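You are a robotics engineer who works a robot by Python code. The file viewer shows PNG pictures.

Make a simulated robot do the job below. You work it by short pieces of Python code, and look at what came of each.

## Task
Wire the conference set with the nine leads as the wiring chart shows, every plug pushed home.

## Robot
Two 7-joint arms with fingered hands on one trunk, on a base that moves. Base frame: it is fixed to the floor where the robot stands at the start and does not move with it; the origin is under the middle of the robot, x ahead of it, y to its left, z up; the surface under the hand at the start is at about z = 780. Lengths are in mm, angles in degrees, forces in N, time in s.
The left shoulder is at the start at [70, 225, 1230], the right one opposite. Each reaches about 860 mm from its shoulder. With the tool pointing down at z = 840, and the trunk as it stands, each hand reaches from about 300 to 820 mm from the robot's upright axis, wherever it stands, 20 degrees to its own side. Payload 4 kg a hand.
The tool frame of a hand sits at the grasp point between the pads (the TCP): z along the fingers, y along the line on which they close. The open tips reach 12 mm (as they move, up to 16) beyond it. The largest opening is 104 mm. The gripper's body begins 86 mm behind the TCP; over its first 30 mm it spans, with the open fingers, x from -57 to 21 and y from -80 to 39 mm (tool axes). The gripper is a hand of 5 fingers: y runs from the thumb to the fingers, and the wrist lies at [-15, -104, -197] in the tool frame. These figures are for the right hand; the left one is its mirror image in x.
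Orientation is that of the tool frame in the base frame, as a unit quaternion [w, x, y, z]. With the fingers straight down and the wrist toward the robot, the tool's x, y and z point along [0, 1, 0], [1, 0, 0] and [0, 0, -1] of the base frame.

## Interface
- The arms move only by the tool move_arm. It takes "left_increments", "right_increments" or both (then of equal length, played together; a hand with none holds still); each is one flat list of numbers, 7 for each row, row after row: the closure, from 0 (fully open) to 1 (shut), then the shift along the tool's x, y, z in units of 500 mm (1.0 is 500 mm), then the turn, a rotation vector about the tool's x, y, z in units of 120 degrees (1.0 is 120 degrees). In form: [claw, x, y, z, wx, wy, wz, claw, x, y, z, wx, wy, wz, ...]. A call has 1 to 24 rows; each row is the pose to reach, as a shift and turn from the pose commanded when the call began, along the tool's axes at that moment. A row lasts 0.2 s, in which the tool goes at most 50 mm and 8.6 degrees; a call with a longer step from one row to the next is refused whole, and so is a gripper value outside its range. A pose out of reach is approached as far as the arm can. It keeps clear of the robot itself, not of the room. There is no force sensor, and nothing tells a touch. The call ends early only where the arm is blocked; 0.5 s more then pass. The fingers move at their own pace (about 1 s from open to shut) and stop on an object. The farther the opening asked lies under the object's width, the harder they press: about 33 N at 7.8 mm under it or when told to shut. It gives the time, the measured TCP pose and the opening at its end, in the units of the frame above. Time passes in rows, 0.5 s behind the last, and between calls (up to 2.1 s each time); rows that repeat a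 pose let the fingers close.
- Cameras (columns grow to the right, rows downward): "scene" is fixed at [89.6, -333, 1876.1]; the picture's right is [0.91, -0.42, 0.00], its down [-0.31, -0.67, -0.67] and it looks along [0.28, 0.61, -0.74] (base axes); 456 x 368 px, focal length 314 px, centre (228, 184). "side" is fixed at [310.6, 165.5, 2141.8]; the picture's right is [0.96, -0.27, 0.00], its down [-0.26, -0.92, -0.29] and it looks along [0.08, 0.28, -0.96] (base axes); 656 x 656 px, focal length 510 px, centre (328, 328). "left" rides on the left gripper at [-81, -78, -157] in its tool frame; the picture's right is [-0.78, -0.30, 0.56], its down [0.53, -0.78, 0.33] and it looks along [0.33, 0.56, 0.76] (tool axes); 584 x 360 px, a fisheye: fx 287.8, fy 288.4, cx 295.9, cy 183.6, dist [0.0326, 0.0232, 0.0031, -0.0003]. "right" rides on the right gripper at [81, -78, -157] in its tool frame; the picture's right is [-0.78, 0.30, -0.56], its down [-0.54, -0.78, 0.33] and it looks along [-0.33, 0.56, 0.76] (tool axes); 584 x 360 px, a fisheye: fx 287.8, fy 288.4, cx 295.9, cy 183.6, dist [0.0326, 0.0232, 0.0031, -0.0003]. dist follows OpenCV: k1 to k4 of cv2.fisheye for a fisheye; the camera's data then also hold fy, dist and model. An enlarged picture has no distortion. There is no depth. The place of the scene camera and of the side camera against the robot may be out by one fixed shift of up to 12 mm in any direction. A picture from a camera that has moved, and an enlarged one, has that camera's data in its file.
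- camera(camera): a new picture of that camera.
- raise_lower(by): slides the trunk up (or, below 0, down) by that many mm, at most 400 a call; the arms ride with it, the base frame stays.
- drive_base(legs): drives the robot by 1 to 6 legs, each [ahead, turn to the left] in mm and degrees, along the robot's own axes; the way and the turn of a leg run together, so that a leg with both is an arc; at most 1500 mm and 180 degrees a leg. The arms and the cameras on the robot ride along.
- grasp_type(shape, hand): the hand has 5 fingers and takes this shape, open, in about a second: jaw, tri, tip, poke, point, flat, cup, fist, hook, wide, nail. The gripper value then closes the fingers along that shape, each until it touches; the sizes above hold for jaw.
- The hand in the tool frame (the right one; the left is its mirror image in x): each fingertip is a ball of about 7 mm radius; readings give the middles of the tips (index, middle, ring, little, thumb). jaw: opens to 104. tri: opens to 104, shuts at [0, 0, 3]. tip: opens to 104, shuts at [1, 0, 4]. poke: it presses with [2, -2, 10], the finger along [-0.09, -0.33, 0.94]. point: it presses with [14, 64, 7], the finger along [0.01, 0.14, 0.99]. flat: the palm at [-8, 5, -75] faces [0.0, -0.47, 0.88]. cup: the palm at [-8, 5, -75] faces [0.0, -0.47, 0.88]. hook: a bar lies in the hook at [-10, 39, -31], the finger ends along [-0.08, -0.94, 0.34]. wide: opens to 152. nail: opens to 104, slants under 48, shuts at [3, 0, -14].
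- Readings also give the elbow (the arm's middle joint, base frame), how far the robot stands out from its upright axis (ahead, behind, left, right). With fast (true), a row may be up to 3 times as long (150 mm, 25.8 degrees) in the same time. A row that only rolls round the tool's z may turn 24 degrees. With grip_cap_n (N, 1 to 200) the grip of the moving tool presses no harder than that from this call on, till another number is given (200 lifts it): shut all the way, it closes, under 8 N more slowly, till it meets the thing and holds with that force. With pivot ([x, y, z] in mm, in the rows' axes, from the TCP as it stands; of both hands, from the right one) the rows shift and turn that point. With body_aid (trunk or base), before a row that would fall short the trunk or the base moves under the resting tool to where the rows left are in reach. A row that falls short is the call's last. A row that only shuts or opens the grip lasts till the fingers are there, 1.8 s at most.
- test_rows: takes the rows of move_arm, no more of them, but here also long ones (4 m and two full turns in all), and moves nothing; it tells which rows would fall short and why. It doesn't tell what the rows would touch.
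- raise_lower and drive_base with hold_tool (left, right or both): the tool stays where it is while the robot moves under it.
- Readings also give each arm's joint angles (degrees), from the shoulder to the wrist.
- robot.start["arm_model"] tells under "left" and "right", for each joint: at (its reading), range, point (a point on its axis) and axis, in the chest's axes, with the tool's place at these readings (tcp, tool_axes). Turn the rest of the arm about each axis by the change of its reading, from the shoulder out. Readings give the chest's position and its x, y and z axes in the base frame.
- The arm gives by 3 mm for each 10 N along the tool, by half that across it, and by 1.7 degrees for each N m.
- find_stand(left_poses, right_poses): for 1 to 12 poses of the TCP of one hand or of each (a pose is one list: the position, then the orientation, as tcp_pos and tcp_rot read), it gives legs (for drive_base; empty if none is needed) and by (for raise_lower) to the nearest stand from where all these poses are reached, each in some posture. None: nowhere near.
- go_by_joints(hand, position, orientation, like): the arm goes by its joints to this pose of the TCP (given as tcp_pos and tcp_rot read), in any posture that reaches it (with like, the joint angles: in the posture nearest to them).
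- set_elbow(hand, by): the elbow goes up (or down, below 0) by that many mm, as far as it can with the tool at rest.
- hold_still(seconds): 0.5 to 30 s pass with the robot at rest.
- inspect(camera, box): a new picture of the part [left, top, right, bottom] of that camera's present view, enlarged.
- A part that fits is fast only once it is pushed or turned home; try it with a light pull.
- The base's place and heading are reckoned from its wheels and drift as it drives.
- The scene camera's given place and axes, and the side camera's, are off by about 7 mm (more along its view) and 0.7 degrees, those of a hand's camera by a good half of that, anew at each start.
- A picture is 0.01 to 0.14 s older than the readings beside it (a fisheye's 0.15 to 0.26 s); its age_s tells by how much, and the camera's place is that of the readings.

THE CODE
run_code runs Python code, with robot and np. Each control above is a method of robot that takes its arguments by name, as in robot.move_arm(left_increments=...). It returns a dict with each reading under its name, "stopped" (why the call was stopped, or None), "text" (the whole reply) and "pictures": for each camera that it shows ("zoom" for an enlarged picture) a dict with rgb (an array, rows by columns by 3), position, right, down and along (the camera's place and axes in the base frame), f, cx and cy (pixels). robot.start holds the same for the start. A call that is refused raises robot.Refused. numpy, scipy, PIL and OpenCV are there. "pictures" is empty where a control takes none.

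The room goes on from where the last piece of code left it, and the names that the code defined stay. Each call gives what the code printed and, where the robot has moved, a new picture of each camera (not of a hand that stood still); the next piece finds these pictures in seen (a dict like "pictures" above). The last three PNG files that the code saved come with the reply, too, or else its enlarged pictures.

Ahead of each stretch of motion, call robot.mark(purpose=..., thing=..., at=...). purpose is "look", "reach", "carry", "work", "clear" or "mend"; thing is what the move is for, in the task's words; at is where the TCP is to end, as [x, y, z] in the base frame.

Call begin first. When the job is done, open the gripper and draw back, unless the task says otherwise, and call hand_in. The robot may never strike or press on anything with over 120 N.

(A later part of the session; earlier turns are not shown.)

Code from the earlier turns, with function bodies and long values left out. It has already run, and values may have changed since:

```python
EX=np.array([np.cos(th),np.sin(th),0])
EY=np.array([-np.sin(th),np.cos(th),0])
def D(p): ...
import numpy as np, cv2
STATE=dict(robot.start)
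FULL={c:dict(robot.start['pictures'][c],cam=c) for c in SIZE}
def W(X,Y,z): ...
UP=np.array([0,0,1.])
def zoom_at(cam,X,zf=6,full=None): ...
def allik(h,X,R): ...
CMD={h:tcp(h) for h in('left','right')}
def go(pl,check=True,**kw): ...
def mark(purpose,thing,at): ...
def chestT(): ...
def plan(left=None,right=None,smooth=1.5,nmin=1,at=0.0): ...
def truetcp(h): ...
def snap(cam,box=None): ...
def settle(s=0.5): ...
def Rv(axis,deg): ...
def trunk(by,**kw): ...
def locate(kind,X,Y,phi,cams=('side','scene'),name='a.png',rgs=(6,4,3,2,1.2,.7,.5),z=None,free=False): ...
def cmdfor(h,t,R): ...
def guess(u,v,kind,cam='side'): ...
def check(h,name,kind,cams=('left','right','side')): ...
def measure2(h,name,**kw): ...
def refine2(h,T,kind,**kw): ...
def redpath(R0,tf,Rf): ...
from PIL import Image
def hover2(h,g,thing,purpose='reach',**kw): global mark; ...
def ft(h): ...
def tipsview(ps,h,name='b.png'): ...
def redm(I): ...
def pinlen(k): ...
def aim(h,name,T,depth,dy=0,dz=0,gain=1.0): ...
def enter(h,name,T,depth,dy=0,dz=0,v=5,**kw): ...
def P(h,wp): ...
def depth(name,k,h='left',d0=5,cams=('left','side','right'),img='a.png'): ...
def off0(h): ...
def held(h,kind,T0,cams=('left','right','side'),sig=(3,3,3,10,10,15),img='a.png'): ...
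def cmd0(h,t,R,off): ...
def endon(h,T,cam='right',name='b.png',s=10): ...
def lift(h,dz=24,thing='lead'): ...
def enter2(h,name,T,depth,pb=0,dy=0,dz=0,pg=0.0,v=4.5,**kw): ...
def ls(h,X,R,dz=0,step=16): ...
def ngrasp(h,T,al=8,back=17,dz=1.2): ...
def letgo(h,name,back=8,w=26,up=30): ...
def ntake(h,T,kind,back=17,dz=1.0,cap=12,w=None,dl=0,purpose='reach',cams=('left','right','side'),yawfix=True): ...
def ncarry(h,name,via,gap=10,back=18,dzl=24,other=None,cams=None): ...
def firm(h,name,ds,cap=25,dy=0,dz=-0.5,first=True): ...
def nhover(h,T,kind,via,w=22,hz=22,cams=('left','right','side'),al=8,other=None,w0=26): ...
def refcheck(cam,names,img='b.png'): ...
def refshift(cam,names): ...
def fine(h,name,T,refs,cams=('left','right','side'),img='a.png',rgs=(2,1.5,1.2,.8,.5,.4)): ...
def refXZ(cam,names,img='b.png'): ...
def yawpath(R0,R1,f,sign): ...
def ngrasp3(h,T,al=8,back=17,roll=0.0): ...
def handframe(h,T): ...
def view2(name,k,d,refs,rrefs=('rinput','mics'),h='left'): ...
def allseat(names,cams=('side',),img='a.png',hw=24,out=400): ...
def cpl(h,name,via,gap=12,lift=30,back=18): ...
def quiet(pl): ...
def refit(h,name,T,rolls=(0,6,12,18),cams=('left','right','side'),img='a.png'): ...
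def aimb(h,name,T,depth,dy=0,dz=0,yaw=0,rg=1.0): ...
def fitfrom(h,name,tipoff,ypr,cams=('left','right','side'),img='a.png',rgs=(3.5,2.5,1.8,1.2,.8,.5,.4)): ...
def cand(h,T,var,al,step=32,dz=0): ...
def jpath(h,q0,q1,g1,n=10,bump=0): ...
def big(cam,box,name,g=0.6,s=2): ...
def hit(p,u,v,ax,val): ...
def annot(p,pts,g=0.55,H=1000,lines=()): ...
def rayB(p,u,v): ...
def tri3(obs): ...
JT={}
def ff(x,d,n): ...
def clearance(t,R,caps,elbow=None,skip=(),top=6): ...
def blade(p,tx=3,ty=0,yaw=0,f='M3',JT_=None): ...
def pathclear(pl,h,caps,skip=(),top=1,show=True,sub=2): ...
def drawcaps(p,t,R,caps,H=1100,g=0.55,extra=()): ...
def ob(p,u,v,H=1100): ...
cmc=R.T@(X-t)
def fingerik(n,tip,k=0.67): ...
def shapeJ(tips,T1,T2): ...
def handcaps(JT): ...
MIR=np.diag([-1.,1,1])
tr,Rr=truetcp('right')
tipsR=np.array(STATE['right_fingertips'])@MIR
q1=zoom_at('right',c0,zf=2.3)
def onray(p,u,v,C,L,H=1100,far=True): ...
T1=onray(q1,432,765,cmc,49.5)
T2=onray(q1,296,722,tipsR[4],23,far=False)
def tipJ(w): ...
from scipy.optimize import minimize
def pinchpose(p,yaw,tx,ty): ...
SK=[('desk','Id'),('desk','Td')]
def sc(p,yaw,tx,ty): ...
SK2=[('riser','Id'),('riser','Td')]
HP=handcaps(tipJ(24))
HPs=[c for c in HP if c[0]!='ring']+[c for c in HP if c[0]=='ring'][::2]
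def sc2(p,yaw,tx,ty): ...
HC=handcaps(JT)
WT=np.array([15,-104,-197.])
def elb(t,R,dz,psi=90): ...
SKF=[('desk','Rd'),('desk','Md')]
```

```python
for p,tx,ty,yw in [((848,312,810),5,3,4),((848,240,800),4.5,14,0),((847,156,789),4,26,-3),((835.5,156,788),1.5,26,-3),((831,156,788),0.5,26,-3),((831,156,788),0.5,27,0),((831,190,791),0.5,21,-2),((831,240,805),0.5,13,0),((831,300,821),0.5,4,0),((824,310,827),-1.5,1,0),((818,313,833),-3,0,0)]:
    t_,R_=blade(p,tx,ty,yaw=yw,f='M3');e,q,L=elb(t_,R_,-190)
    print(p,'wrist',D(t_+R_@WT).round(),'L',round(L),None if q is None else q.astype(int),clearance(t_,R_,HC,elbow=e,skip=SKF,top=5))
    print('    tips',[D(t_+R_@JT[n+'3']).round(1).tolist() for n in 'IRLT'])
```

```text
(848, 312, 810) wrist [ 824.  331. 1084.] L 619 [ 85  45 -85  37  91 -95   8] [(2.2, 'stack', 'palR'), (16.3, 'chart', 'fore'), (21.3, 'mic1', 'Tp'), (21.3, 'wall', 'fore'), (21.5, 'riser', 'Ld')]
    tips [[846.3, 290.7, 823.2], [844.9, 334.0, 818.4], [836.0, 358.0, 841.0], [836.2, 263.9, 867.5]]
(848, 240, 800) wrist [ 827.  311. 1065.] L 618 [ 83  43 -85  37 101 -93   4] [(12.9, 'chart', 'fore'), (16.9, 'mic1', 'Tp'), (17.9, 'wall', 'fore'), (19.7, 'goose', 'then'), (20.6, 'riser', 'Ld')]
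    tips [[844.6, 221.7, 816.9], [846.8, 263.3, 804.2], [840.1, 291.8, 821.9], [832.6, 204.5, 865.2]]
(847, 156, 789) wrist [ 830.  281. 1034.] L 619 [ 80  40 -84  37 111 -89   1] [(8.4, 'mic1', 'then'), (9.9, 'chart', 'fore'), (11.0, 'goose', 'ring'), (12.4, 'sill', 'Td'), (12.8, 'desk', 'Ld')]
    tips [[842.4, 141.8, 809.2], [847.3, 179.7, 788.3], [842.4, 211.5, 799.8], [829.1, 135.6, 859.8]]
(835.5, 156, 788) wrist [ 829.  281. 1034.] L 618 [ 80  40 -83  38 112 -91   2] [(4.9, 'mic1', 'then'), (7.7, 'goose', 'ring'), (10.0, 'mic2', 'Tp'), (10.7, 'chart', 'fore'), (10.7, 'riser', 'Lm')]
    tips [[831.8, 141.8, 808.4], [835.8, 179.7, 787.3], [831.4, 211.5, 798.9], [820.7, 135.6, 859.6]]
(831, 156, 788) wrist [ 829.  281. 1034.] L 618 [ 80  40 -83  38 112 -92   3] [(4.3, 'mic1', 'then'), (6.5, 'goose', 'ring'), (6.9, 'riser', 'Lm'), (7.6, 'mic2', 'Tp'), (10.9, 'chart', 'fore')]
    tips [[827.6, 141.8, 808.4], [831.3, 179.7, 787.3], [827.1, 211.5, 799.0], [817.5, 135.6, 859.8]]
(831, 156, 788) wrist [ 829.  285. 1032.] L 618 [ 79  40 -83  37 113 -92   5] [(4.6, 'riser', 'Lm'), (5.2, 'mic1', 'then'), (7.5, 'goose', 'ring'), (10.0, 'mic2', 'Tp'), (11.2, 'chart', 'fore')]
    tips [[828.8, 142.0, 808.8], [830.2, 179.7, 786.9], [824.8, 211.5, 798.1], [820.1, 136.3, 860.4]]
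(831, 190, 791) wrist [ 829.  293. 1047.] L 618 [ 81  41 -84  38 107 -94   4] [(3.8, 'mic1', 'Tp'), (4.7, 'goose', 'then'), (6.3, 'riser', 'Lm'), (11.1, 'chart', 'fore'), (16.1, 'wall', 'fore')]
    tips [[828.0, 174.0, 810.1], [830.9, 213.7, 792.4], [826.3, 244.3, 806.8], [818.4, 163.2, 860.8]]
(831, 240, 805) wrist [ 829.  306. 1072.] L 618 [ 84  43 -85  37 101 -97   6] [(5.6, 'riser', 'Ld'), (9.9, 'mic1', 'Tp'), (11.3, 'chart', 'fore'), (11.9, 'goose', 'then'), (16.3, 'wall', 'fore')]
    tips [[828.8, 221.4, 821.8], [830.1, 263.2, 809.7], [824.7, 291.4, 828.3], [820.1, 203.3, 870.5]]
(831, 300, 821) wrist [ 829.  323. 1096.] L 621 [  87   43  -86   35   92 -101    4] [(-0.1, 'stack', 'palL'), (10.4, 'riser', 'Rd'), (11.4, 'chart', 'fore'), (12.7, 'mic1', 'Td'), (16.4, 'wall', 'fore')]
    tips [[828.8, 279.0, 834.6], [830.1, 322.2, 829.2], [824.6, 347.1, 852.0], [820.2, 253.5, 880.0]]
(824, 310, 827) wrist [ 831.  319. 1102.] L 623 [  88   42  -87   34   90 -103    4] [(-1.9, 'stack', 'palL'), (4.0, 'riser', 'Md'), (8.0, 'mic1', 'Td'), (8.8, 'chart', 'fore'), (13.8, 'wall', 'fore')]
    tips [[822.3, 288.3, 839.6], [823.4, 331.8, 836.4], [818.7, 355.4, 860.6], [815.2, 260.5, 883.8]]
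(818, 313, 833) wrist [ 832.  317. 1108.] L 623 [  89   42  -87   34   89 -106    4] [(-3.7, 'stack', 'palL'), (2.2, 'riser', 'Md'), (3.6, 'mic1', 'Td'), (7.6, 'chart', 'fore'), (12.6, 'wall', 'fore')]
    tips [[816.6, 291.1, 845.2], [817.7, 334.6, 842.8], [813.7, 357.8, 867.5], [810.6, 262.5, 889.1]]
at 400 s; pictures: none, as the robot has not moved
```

```python
te,Re=blade((849,303,992),4.8,1,yaw=-1,f='M3')
for dz in (0,-40,-80,-120,-150,-180):
    e,q,L=elb(te,Re,0);print(dz,clearance(te+UP*dz,Re,HC,elbow=e+[0,0,dz],top=4))
tg=cmdfor('left',te,Re)
mark('reach','blue lead behind the riser',te-UP*180)
go(plan(left=[(*tg,0.2,12)],nmin=2))
t,R=truetcp('left');print(D(t+R@JT['M3']),D(t+R@WT))
```

```text
0 [(14.0, 'chart', 'fore'), (19.0, 'wall', 'fore'), (54.1, 'goose', 'Td'), (62.1, 'stack', 'Rd')]
-40 [(14.0, 'chart', 'fore'), (19.0, 'wall', 'fore'), (39.0, 'stack', 'Rd'), (44.8, 'goose', 'then')]
-80 [(14.0, 'chart', 'fore'), (19.0, 'wall', 'fore'), (27.3, 'stack', 'Ld'), (38.5, 'goose', 'then')]
-120 [(14.0, 'chart', 'fore'), (19.0, 'wall', 'fore'), (21.9, 'stack', 'Lp'), (36.4, 'goose', 'fore')]
-150 [(13.4, 'stack', 'palL'), (14.0, 'chart', 'fore'), (19.0, 'wall', 'fore'), (27.5, 'mic1', 'Td')]
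-180 [(7.3, 'stack', 'palL'), (14.0, 'chart', 'fore'), (19.0, 'wall', 'fore'), (19.4, 'mic1', 'Tp')]
left tcp [ 760.9  296.6 1051.8] off cmd [-2.85, 0.39, 0.02] 0.32 deg w 95.8 q [90, 44, -98, 39, 98, -92, 6] elb [ 517  336 1293] chest z 1300.2 t 401.3
[849.  303.9 990.2] [ 826.1  314.5 1264.5]
at 401 s; pictures: scene, left, side
```

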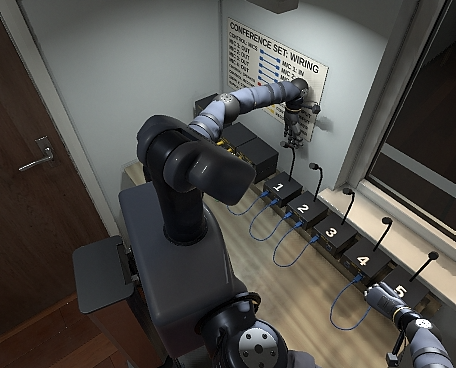

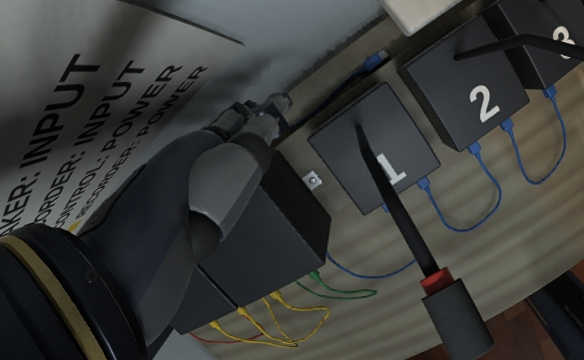

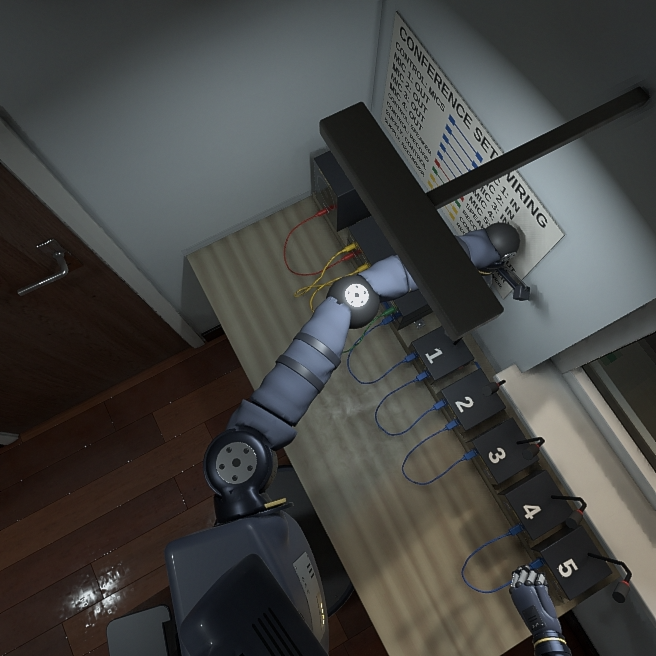

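```python
trunk(-172,hold_tool='right');settle()
t,R=truetcp('left');print(D(t+R@JT['M3']),D(t+R@WT),STATE['left_fingertips'])
for c in ('left','right','side','scene'): FULL[c]=snap(c)
refs=[(W(813,y,825),'r%d'%y) for y in (150,200,250,300)]+[(W(866.5,y,780.5),'w%d'%y) for y in (150,200,250,300)]+[(W(799,174,887),'m1'),(W(799,286,887),'m1'),(W(825,115,881),'sill'),(W(775,230,887),'g')]
pz=zoom_at('left',W(828,215,800),zf=1.9);im,s=annot(pz,refs,H=1200);im.save('a.png')
T5=locate('b',827,158,-90,cams=('left',),name='b.png')
```

```text
left tcp [760.2 295.2 882.9] off cmd [-2.85, 0.39, 0.02] 0.32 deg w 95.8 q [90, 44, -99, 40, 99, -92, 7] elb [ 517  335 1126] chest z 1127.6 t 404.5
right tcp [ 629.9 -304.   915.3] off cmd [0.88, -0.44, 2.9] 0.25 deg w 35.9 q [105, 54, -120, 100, -35, 32, 60] elb [ 266 -556 1170] chest z 1127.6 t 404.5
[848.2 302.4 820.9] [ 825.2  313.  1095.2] [[-11.1, 95.4, -25.0], [10.8, 106.0, -18.7], [32.4, 98.0, -24.4], [55.6, 75.9, -36.2], [-39.7, 56.9, -46.9]]
shoulder [826.2, 145.22, 786.97] yaw/pitch/roll [-89.9, -0.4, -0.8] centre [826.2 158.2 787.1] [('left', 193, 0.06)]
at 405 s; pictures: scene, left, side, a.png, b.png
```

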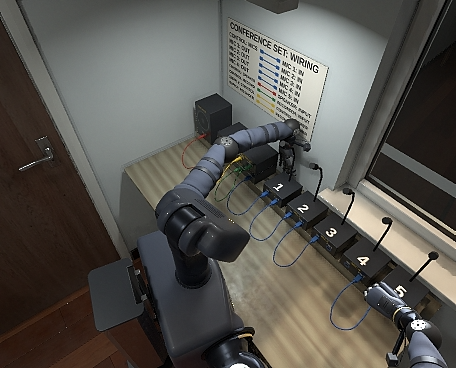

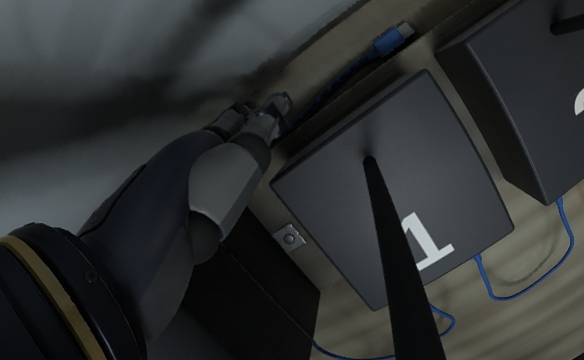

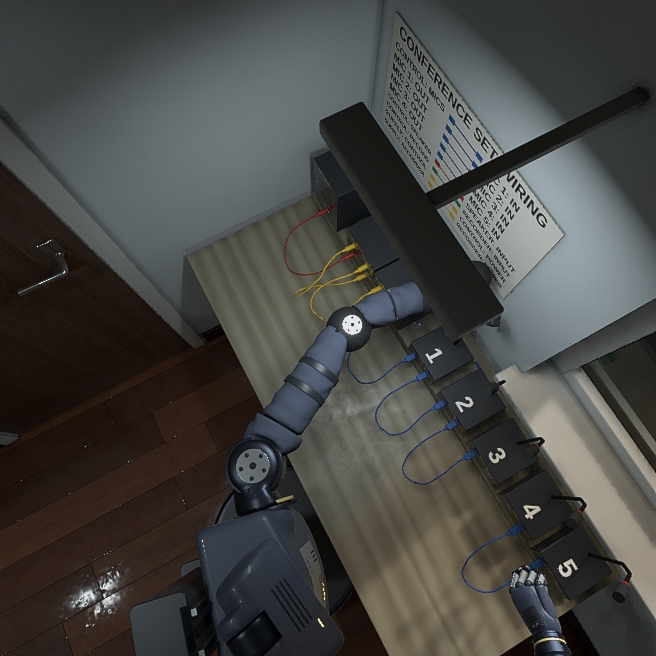

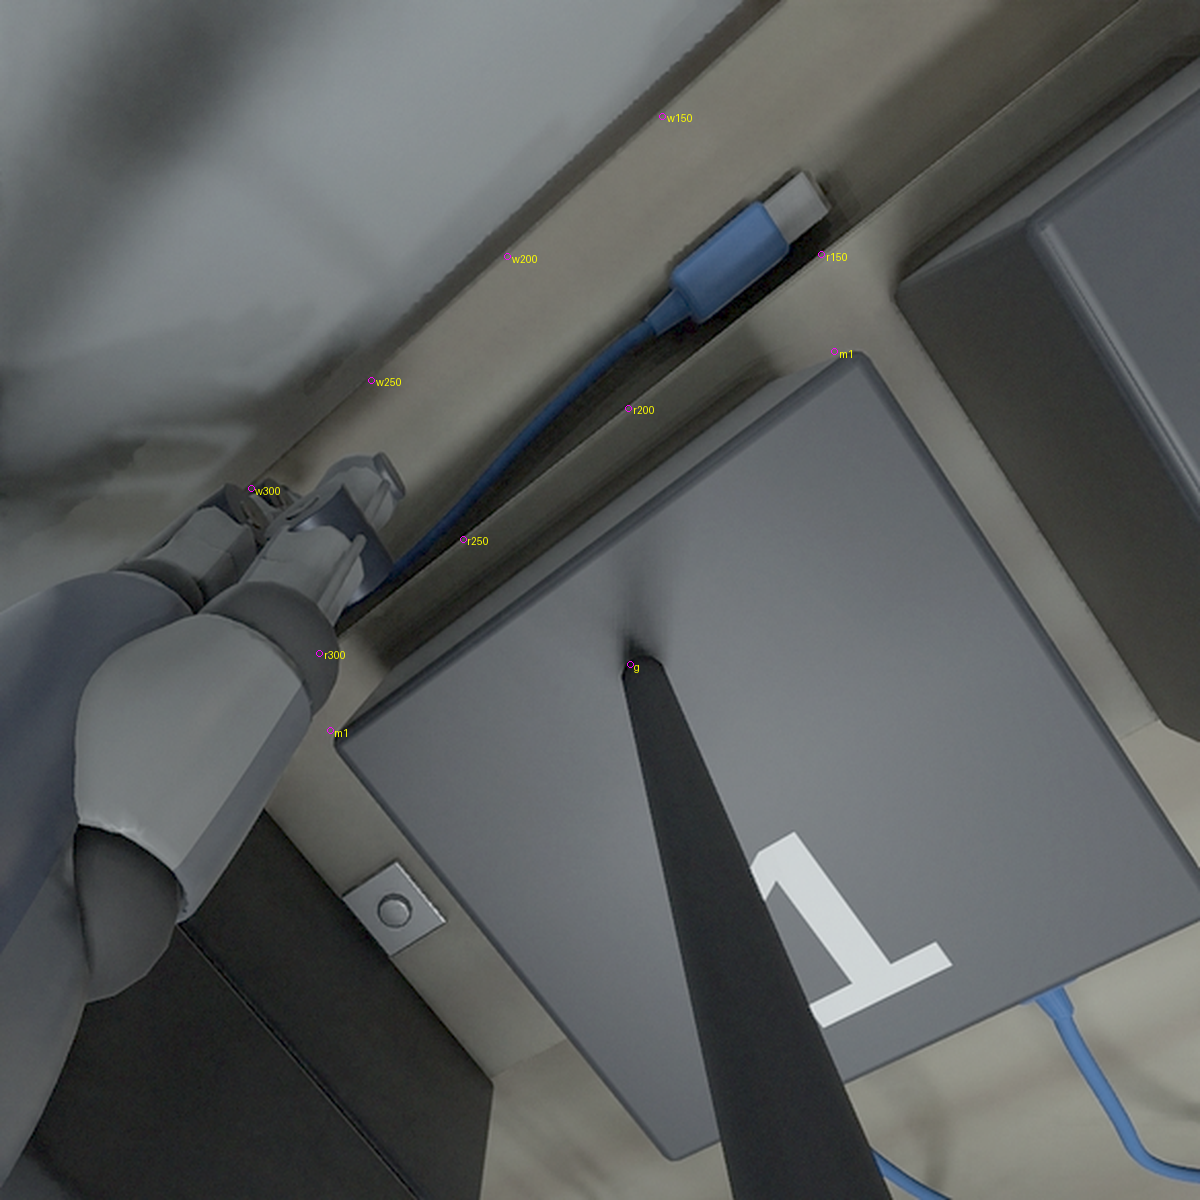

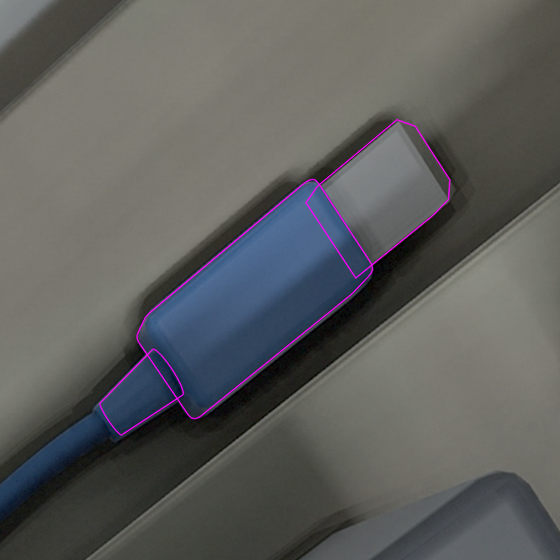

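```python
def bl(p,tx,ty,yw): return cmdfor('left',*blade(p,tx,ty,yaw=yw,f='M3'))
OFF=CMD['left'][0]-truetcp('left')[0];print(D(OFF))
def bc(p,tx,ty,yw):
    t_,R_=blade(p,tx,ty,yaw=yw,f='M3');return t_+OFF,R_
wp=[(*bc((848,240,805),4.5,13,-1),0.2,22),(*bc((848,180,795),4.2,23,-3),0.2,22),(*bc((847,155,790),4,26,-3),0.2,12)]
pl=plan(left=wp);print(len(pl['left'][0]),quiet(pl))
for t_,R_ in pl['left'][0]:
    e,q,L=elb(t_-OFF,R_,0);print(D(t_-OFF+R_@JT['M3']).round(),clearance(t_-OFF,R_,HC,elbow=e,skip=SKF,top=2))
```

```text
[3.4 0.2 0.3]
8 (True, '')
[848. 294. 818.] [(8.6, 'stack', 'palL'), (14.6, 'chart', 'fore')]
[848. 270. 812.] [(13.9, 'chart', 'fore'), (16.4, 'stack', 'palL')]
[848. 243. 806.] [(13.0, 'chart', 'fore'), (18.0, 'wall', 'fore')]
[848. 216. 801.] [(12.0, 'chart', 'fore'), (13.3, 'goose', 'then')]
[848. 190. 796.] [(10.8, 'chart', 'fore'), (11.4, 'goose', 'then')]
[848. 171. 793.] [(10.1, 'chart', 'fore'), (11.9, 'mic1', 'then')]
[847. 159. 791.] [(9.7, 'mic1', 'then'), (10.0, 'chart', 'fore')]
[847. 155. 790.] [(9.3, 'mic1', 'then'), (9.9, 'chart', 'fore')]
at 405 s; pictures: scene, side
```

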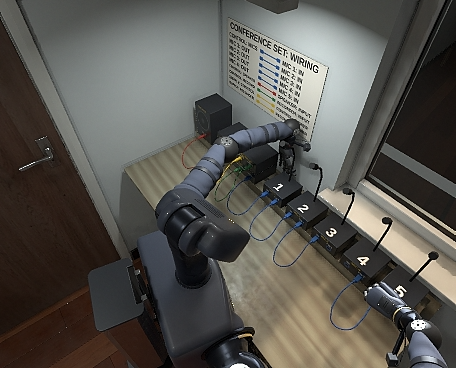

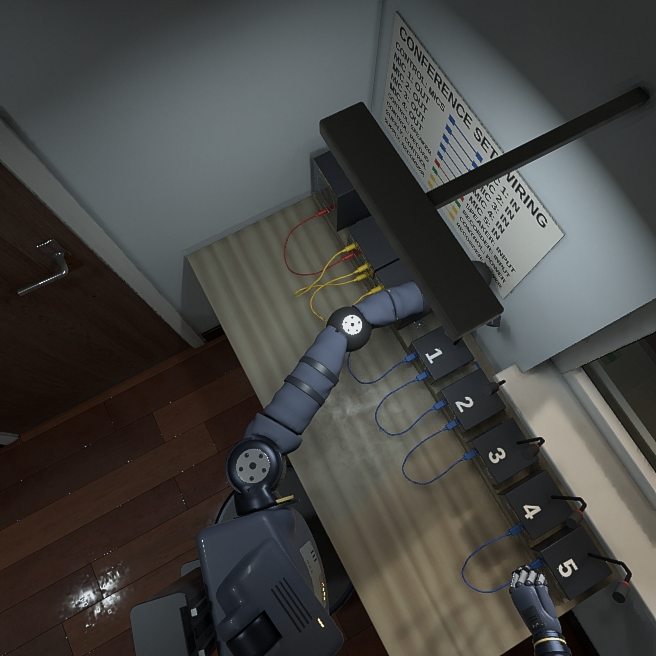

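```python
mark('reach','blue lead behind the riser',wp[-1][0])
go(pl);settle()
def bstate():
    t,R=truetcp('left');F=np.array(STATE['left_fingertips'])
    print('M tip',D(t+R@F[1]).round(1),'unloaded',D(t+R@JT['M3']).round(1),'wrist',D(t+R@WT).round(),'yield',[D(R@(f-JT[n+'3'])).round(1).tolist() for f,n in zip(F,'IMRLT')])
    return t,R,F
def bview(Y,z,name='a.png',side=True):
    for c in ('left','side','scene'): FULL[c]=snap(c)
    t,R=truetcp('left');F=np.array(STATE['left_fingertips']);tp=[(t+R@f,n) for f,n in zip(F,'IMRLT')]
    ims=[annot(zoom_at('left',W(825,Y,z),zf=3),refs+tp,H=800,g=0.45)[0],annot(zoom_at('side',W(825,Y,z+20),zf=9),tp,H=800,g=0.5)[0]]
    Image.fromarray(np.hstack([np.asarray(i) for i in ims])).save(name)
bstate();bview(158,790)
```

```text
left tcp [759.8 180.4 847.4] off cmd [-3.03, 0.92, -1.5] 0.16 deg w 95.8 q [79, 40, -86, 36, 113, -88, 0] elb [ 526  309 1080] chest z 1127.7 t 407.0
M tip [846.8 155.8 788.9] unloaded [846.8 155.8 788.9] wrist [ 830.  281. 1034.] yield [[0.0, 0.0, 0.0], [0.0, 0.0, 0.0], [0.0, 0.0, 0.0], [0.0, 0.0, 0.0], [0.0, 0.0, 0.0]]
at 407 s; pictures: scene, left, side, a.png
```

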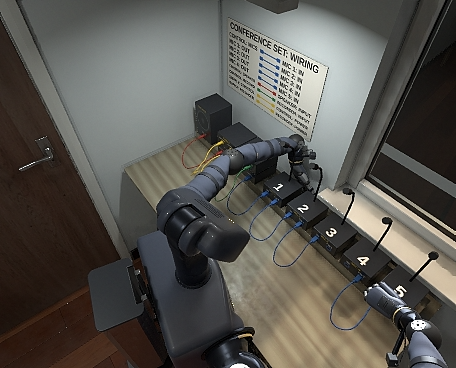

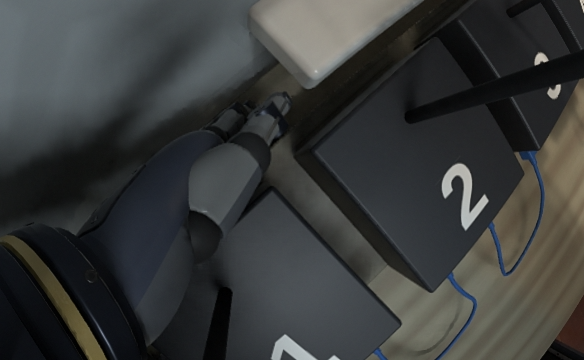

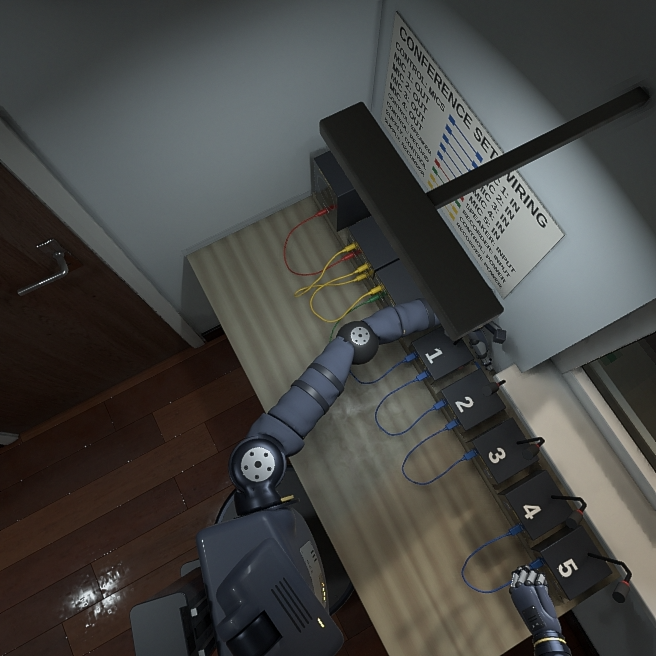

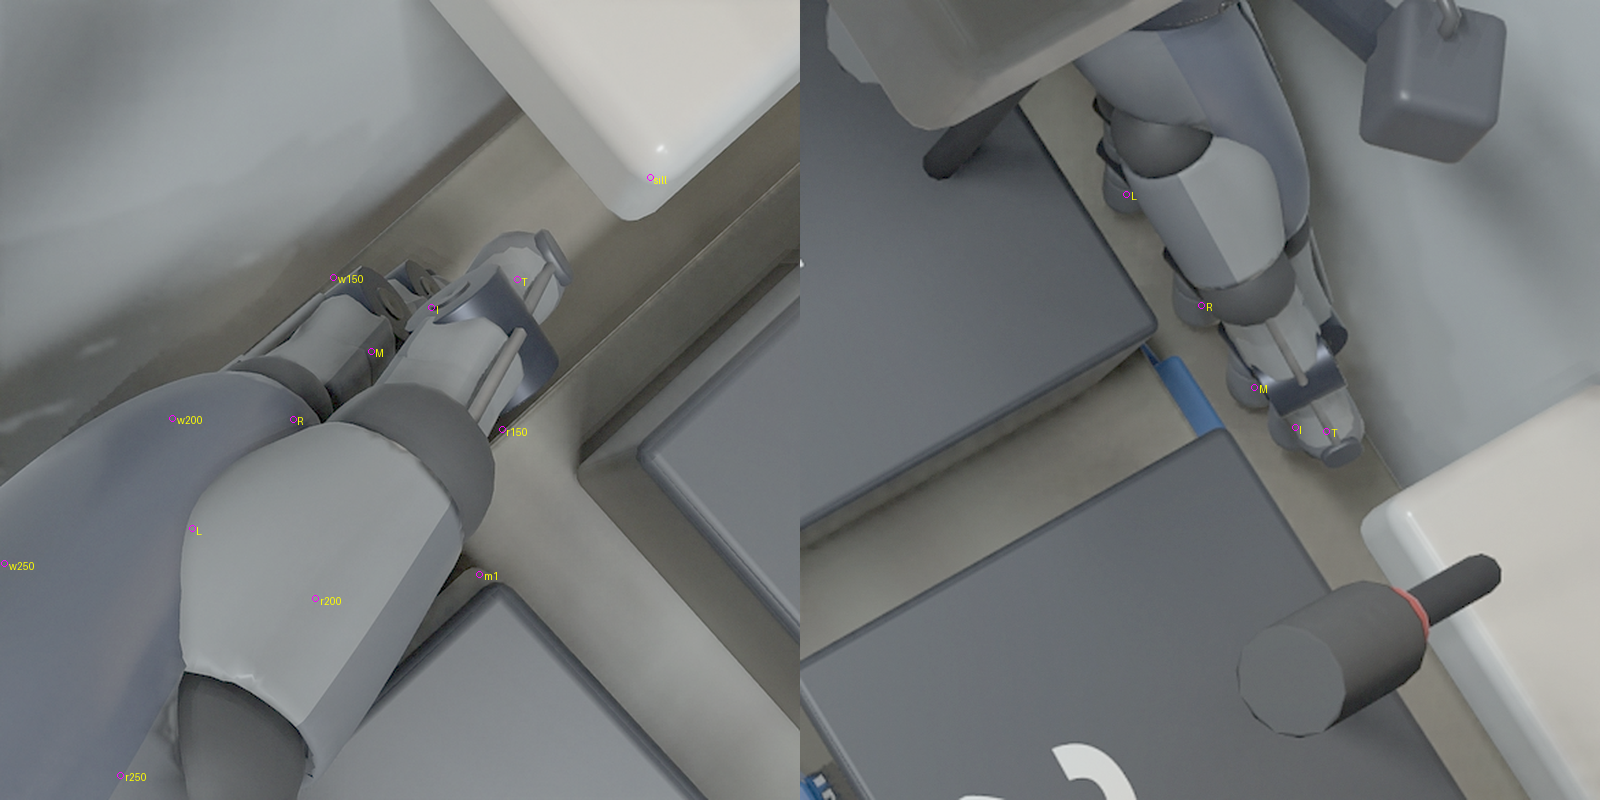

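```python
OFF=CMD['left'][0]-truetcp('left')[0];print(D(OFF))
rows_=[((844,155.5,787.4),3.2,25.5,-3),((839,155.5,787.3),2.2,25.3,-3),((834,155.5,787.3),1.2,25.3,-3),((829.5,155.5,787.3),0.2,25.3,-3)]
for r_ in rows_:
    t_,R_=blade(r_[0],r_[1],r_[2],yaw=r_[3],f='M3');e,q,L=elb(t_,R_,0);print(clearance(t_,R_,HC,elbow=e,skip=SKF,top=3))
wp=[(*bc(*r_),0.2) for r_ in rows_]
mark('work','blue lead behind the riser',wp[-1][0])
go(P('left',wp));settle();bstate();bview(158,790)
```

```text
[ 3.5 -0.7  1.1]
[(7.1, 'mic1', 'then'), (9.2, 'goose', 'fore'), (9.6, 'chart', 'fore')]
[(5.7, 'mic1', 'then'), (7.8, 'goose', 'ring'), (10.3, 'chart', 'fore')]
[(4.7, 'mic1', 'then'), (6.1, 'goose', 'ring'), (8.2, 'mic2', 'Tp')]
[(4.2, 'mic1', 'then'), (4.9, 'goose', 'ring'), (5.6, 'riser', 'Lm')]
left tcp [747.5 178.2 852.3] off cmd [-1.99, -0.19, -0.63] 0.63 deg w 95.8 q [79, 40, -86, 38, 113, -90, 3] elb [ 523  315 1080] chest z 1127.7 t 408.7
M tip [833.7 154.6 789.4] unloaded [831.3 154.4 788.9] wrist [ 828.  276. 1036.] yield [[0.0, 0.0, 0.0], [2.4, 0.2, 0.5], [-0.5, 1.3, 0.8], [0.0, 0.0, 0.0], [0.0, 0.0, 0.0]]
at 409 s; pictures: scene, left, side, a.png
```

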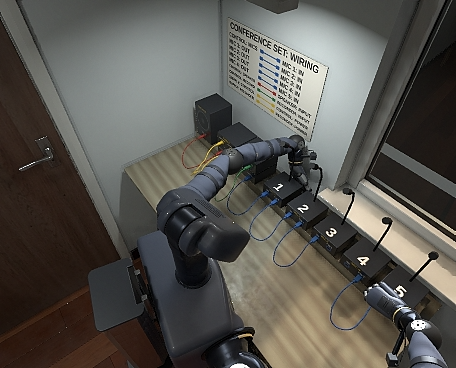

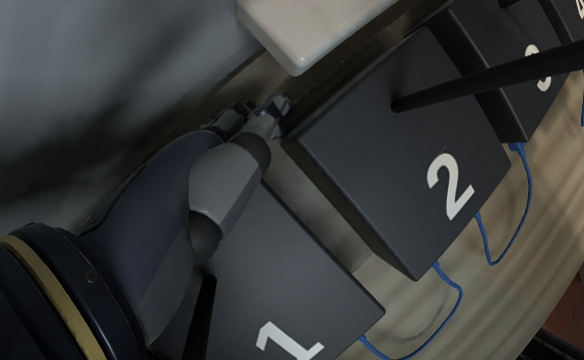

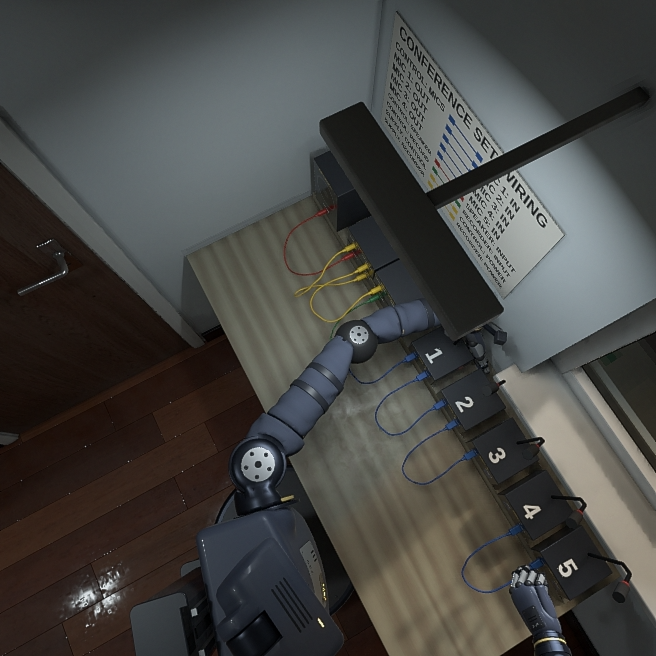

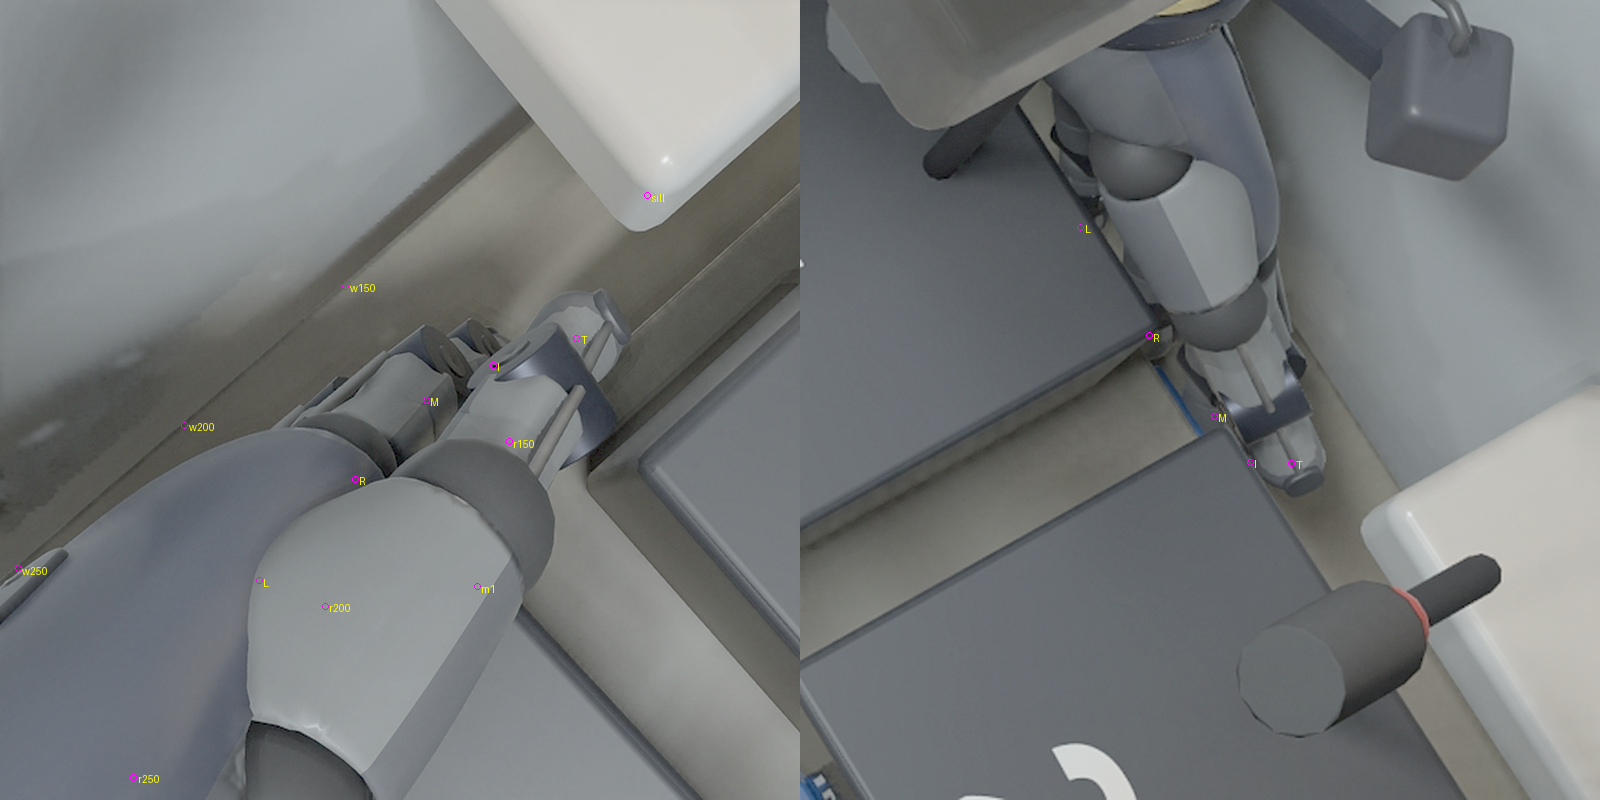

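```python
def srow(Y,X=828.0):
    z=np.interp(Y,[155.5,162,300],[787.3,789.3,822.5]);ty=np.interp(Y,[155.5,190,240,300],[25.3,20,11.5,1.5]);yw=np.interp(Y,[155.5,200,240,300],[-3,-0.5,0,-1.5])
    return ((X,Y,z),-0.3,ty,yw)
def chk(rows_):
    for r_ in rows_:
        t_,R_=blade(r_[0],r_[1],r_[2],yaw=r_[3],f='M3');e,q,L=elb(t_+EX*1.5,R_,0);print(np.round(r_[0],1),round(L),clearance(t_+EX*1.5,R_,HC,elbow=e,skip=SKF+[('riser','Md')],top=3))
chk([srow(Y) for Y in (160,180,200,220,240,260,280,300)])
wp=[(*bc(*srow(Y)),0.2) for Y in (157,161,167,175,184,193,202,210,216,219)]
mark('work','blue lead behind the riser',bc(*srow(310))[0])
go(P('left',wp));settle();bstate();bview(190,795)
```

```text
[828.  160.  788.7] 620 [(5.6, 'mic1', 'then'), (5.7, 'riser', 'Lm'), (7.2, 'goose', 'ring')]
[828.  180.  793.6] 620 [(5.0, 'riser', 'Lm'), (5.2, 'mic1', 'Tp'), (8.6, 'goose', 'then')]
[828.  200.  798.4] 619 [(4.4, 'riser', 'Ld'), (5.7, 'goose', 'then'), (7.6, 'mic1', 'Tp')]
[828.  220.  803.3] 619 [(4.2, 'riser', 'Ld'), (7.4, 'goose', 'then'), (9.1, 'chart', 'fore')]
[828.  240.  808.1] 619 [(6.6, 'riser', 'Ld'), (9.1, 'chart', 'fore'), (10.7, 'mic1', 'Tp')]
[828.  260.  812.9] 619 [(7.4, 'riser', 'Id'), (9.0, 'chart', 'fore'), (11.4, 'mic1', 'Tp')]
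[828.  280.  817.7] 620 [(6.8, 'stack', 'palL'), (8.4, 'riser', 'Id'), (9.0, 'chart', 'fore')]
[828.  300.  822.5] 620 [(1.6, 'stack', 'palL'), (9.0, 'chart', 'fore'), (10.1, 'riser', 'Id')]
left tcp [748.7 225.7 873. ] off cmd [-0.28, -0.46, -0.55] 0.81 deg w 95.8 q [85, 42, -92, 38, 109, -94, 6] elb [ 521  318 1104] chest z 1128.5 t 411.5
M tip [832.9 216.3 804.6] unloaded [831.8 216.5 804.7] wrist [ 830.  294. 1069.] yield [[0.0, 0.0, 0.0], [1.1, -0.2, -0.2], [-0.3, -0.5, -0.1], [0.0, 0.0, 0.0], [0.0, 0.0, 0.0]]
at 412 s; pictures: scene, left, side, a.png
```

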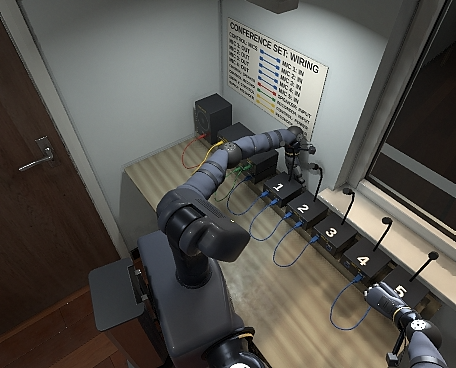

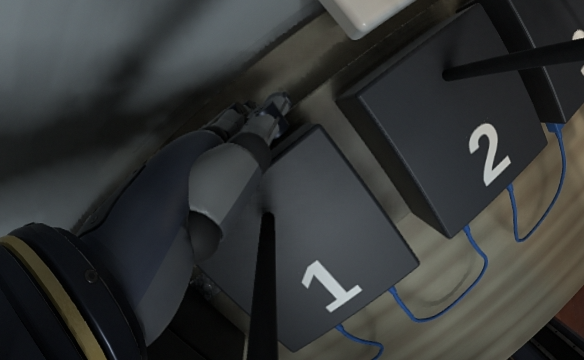

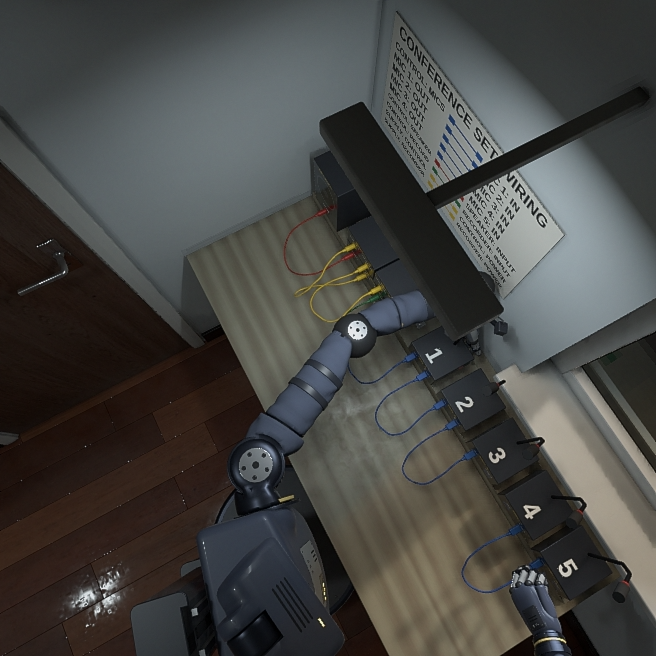

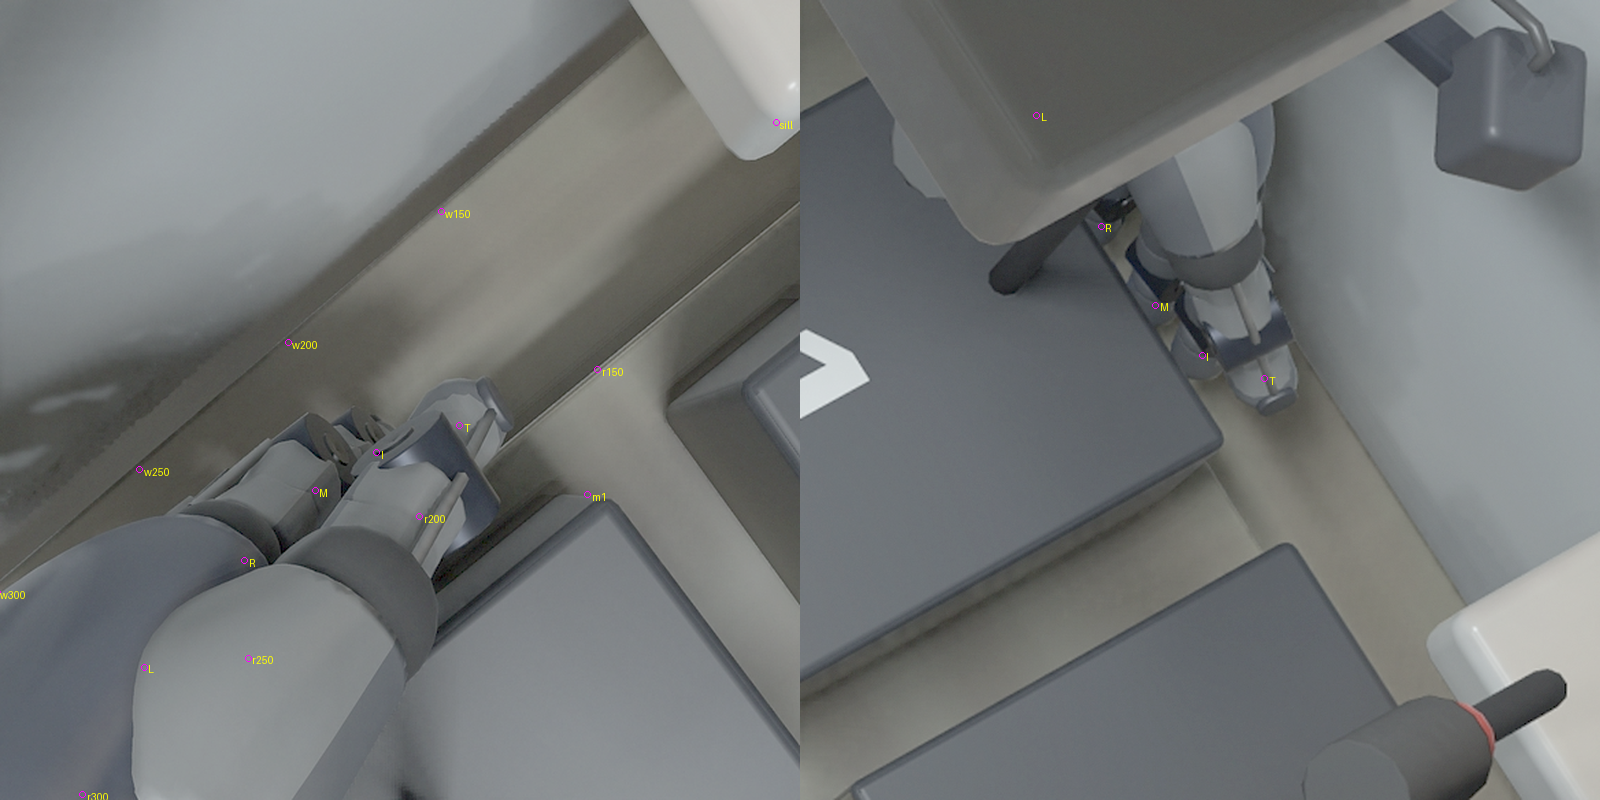

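```python
wp=[(*bc(*srow(Y,827.5)),0.2) for Y in (222,228,236,245,254,263,272,281,289,294,296)]
go(P('left',wp));settle();bstate();bview(270,810)
p=zoom_at('scene',W(810,315,850),zf=8);t,R=truetcp('left');F=np.array(STATE['left_fingertips'])
annot(p,[(t+R@f,n) for f,n in zip(F,'IMRLT')]+[(W(813,y,825),'r%d'%y) for y in (300,320,340)],H=900,g=0.45)[0].save('b.png')
```

```text
left tcp [749.  287.7 890.2] off cmd [0.71, -1.43, -1.81] 0.89 deg w 95.8 q [89, 43, -97, 38, 99, -97, 5] elb [ 518  326 1119] chest z 1128.4 t 414.6
M tip [832.5 293.2 823.1] unloaded [832.1 292.4 822. ] wrist [ 830.  310. 1097.] yield [[0.0, 0.0, 0.0], [0.4, 0.7, 1.1], [-0.3, -0.4, -0.2], [0.0, 0.0, 0.0], [0.0, 0.0, 0.0]]
at 415 s; pictures: scene, left, side, a.png, b.png
```

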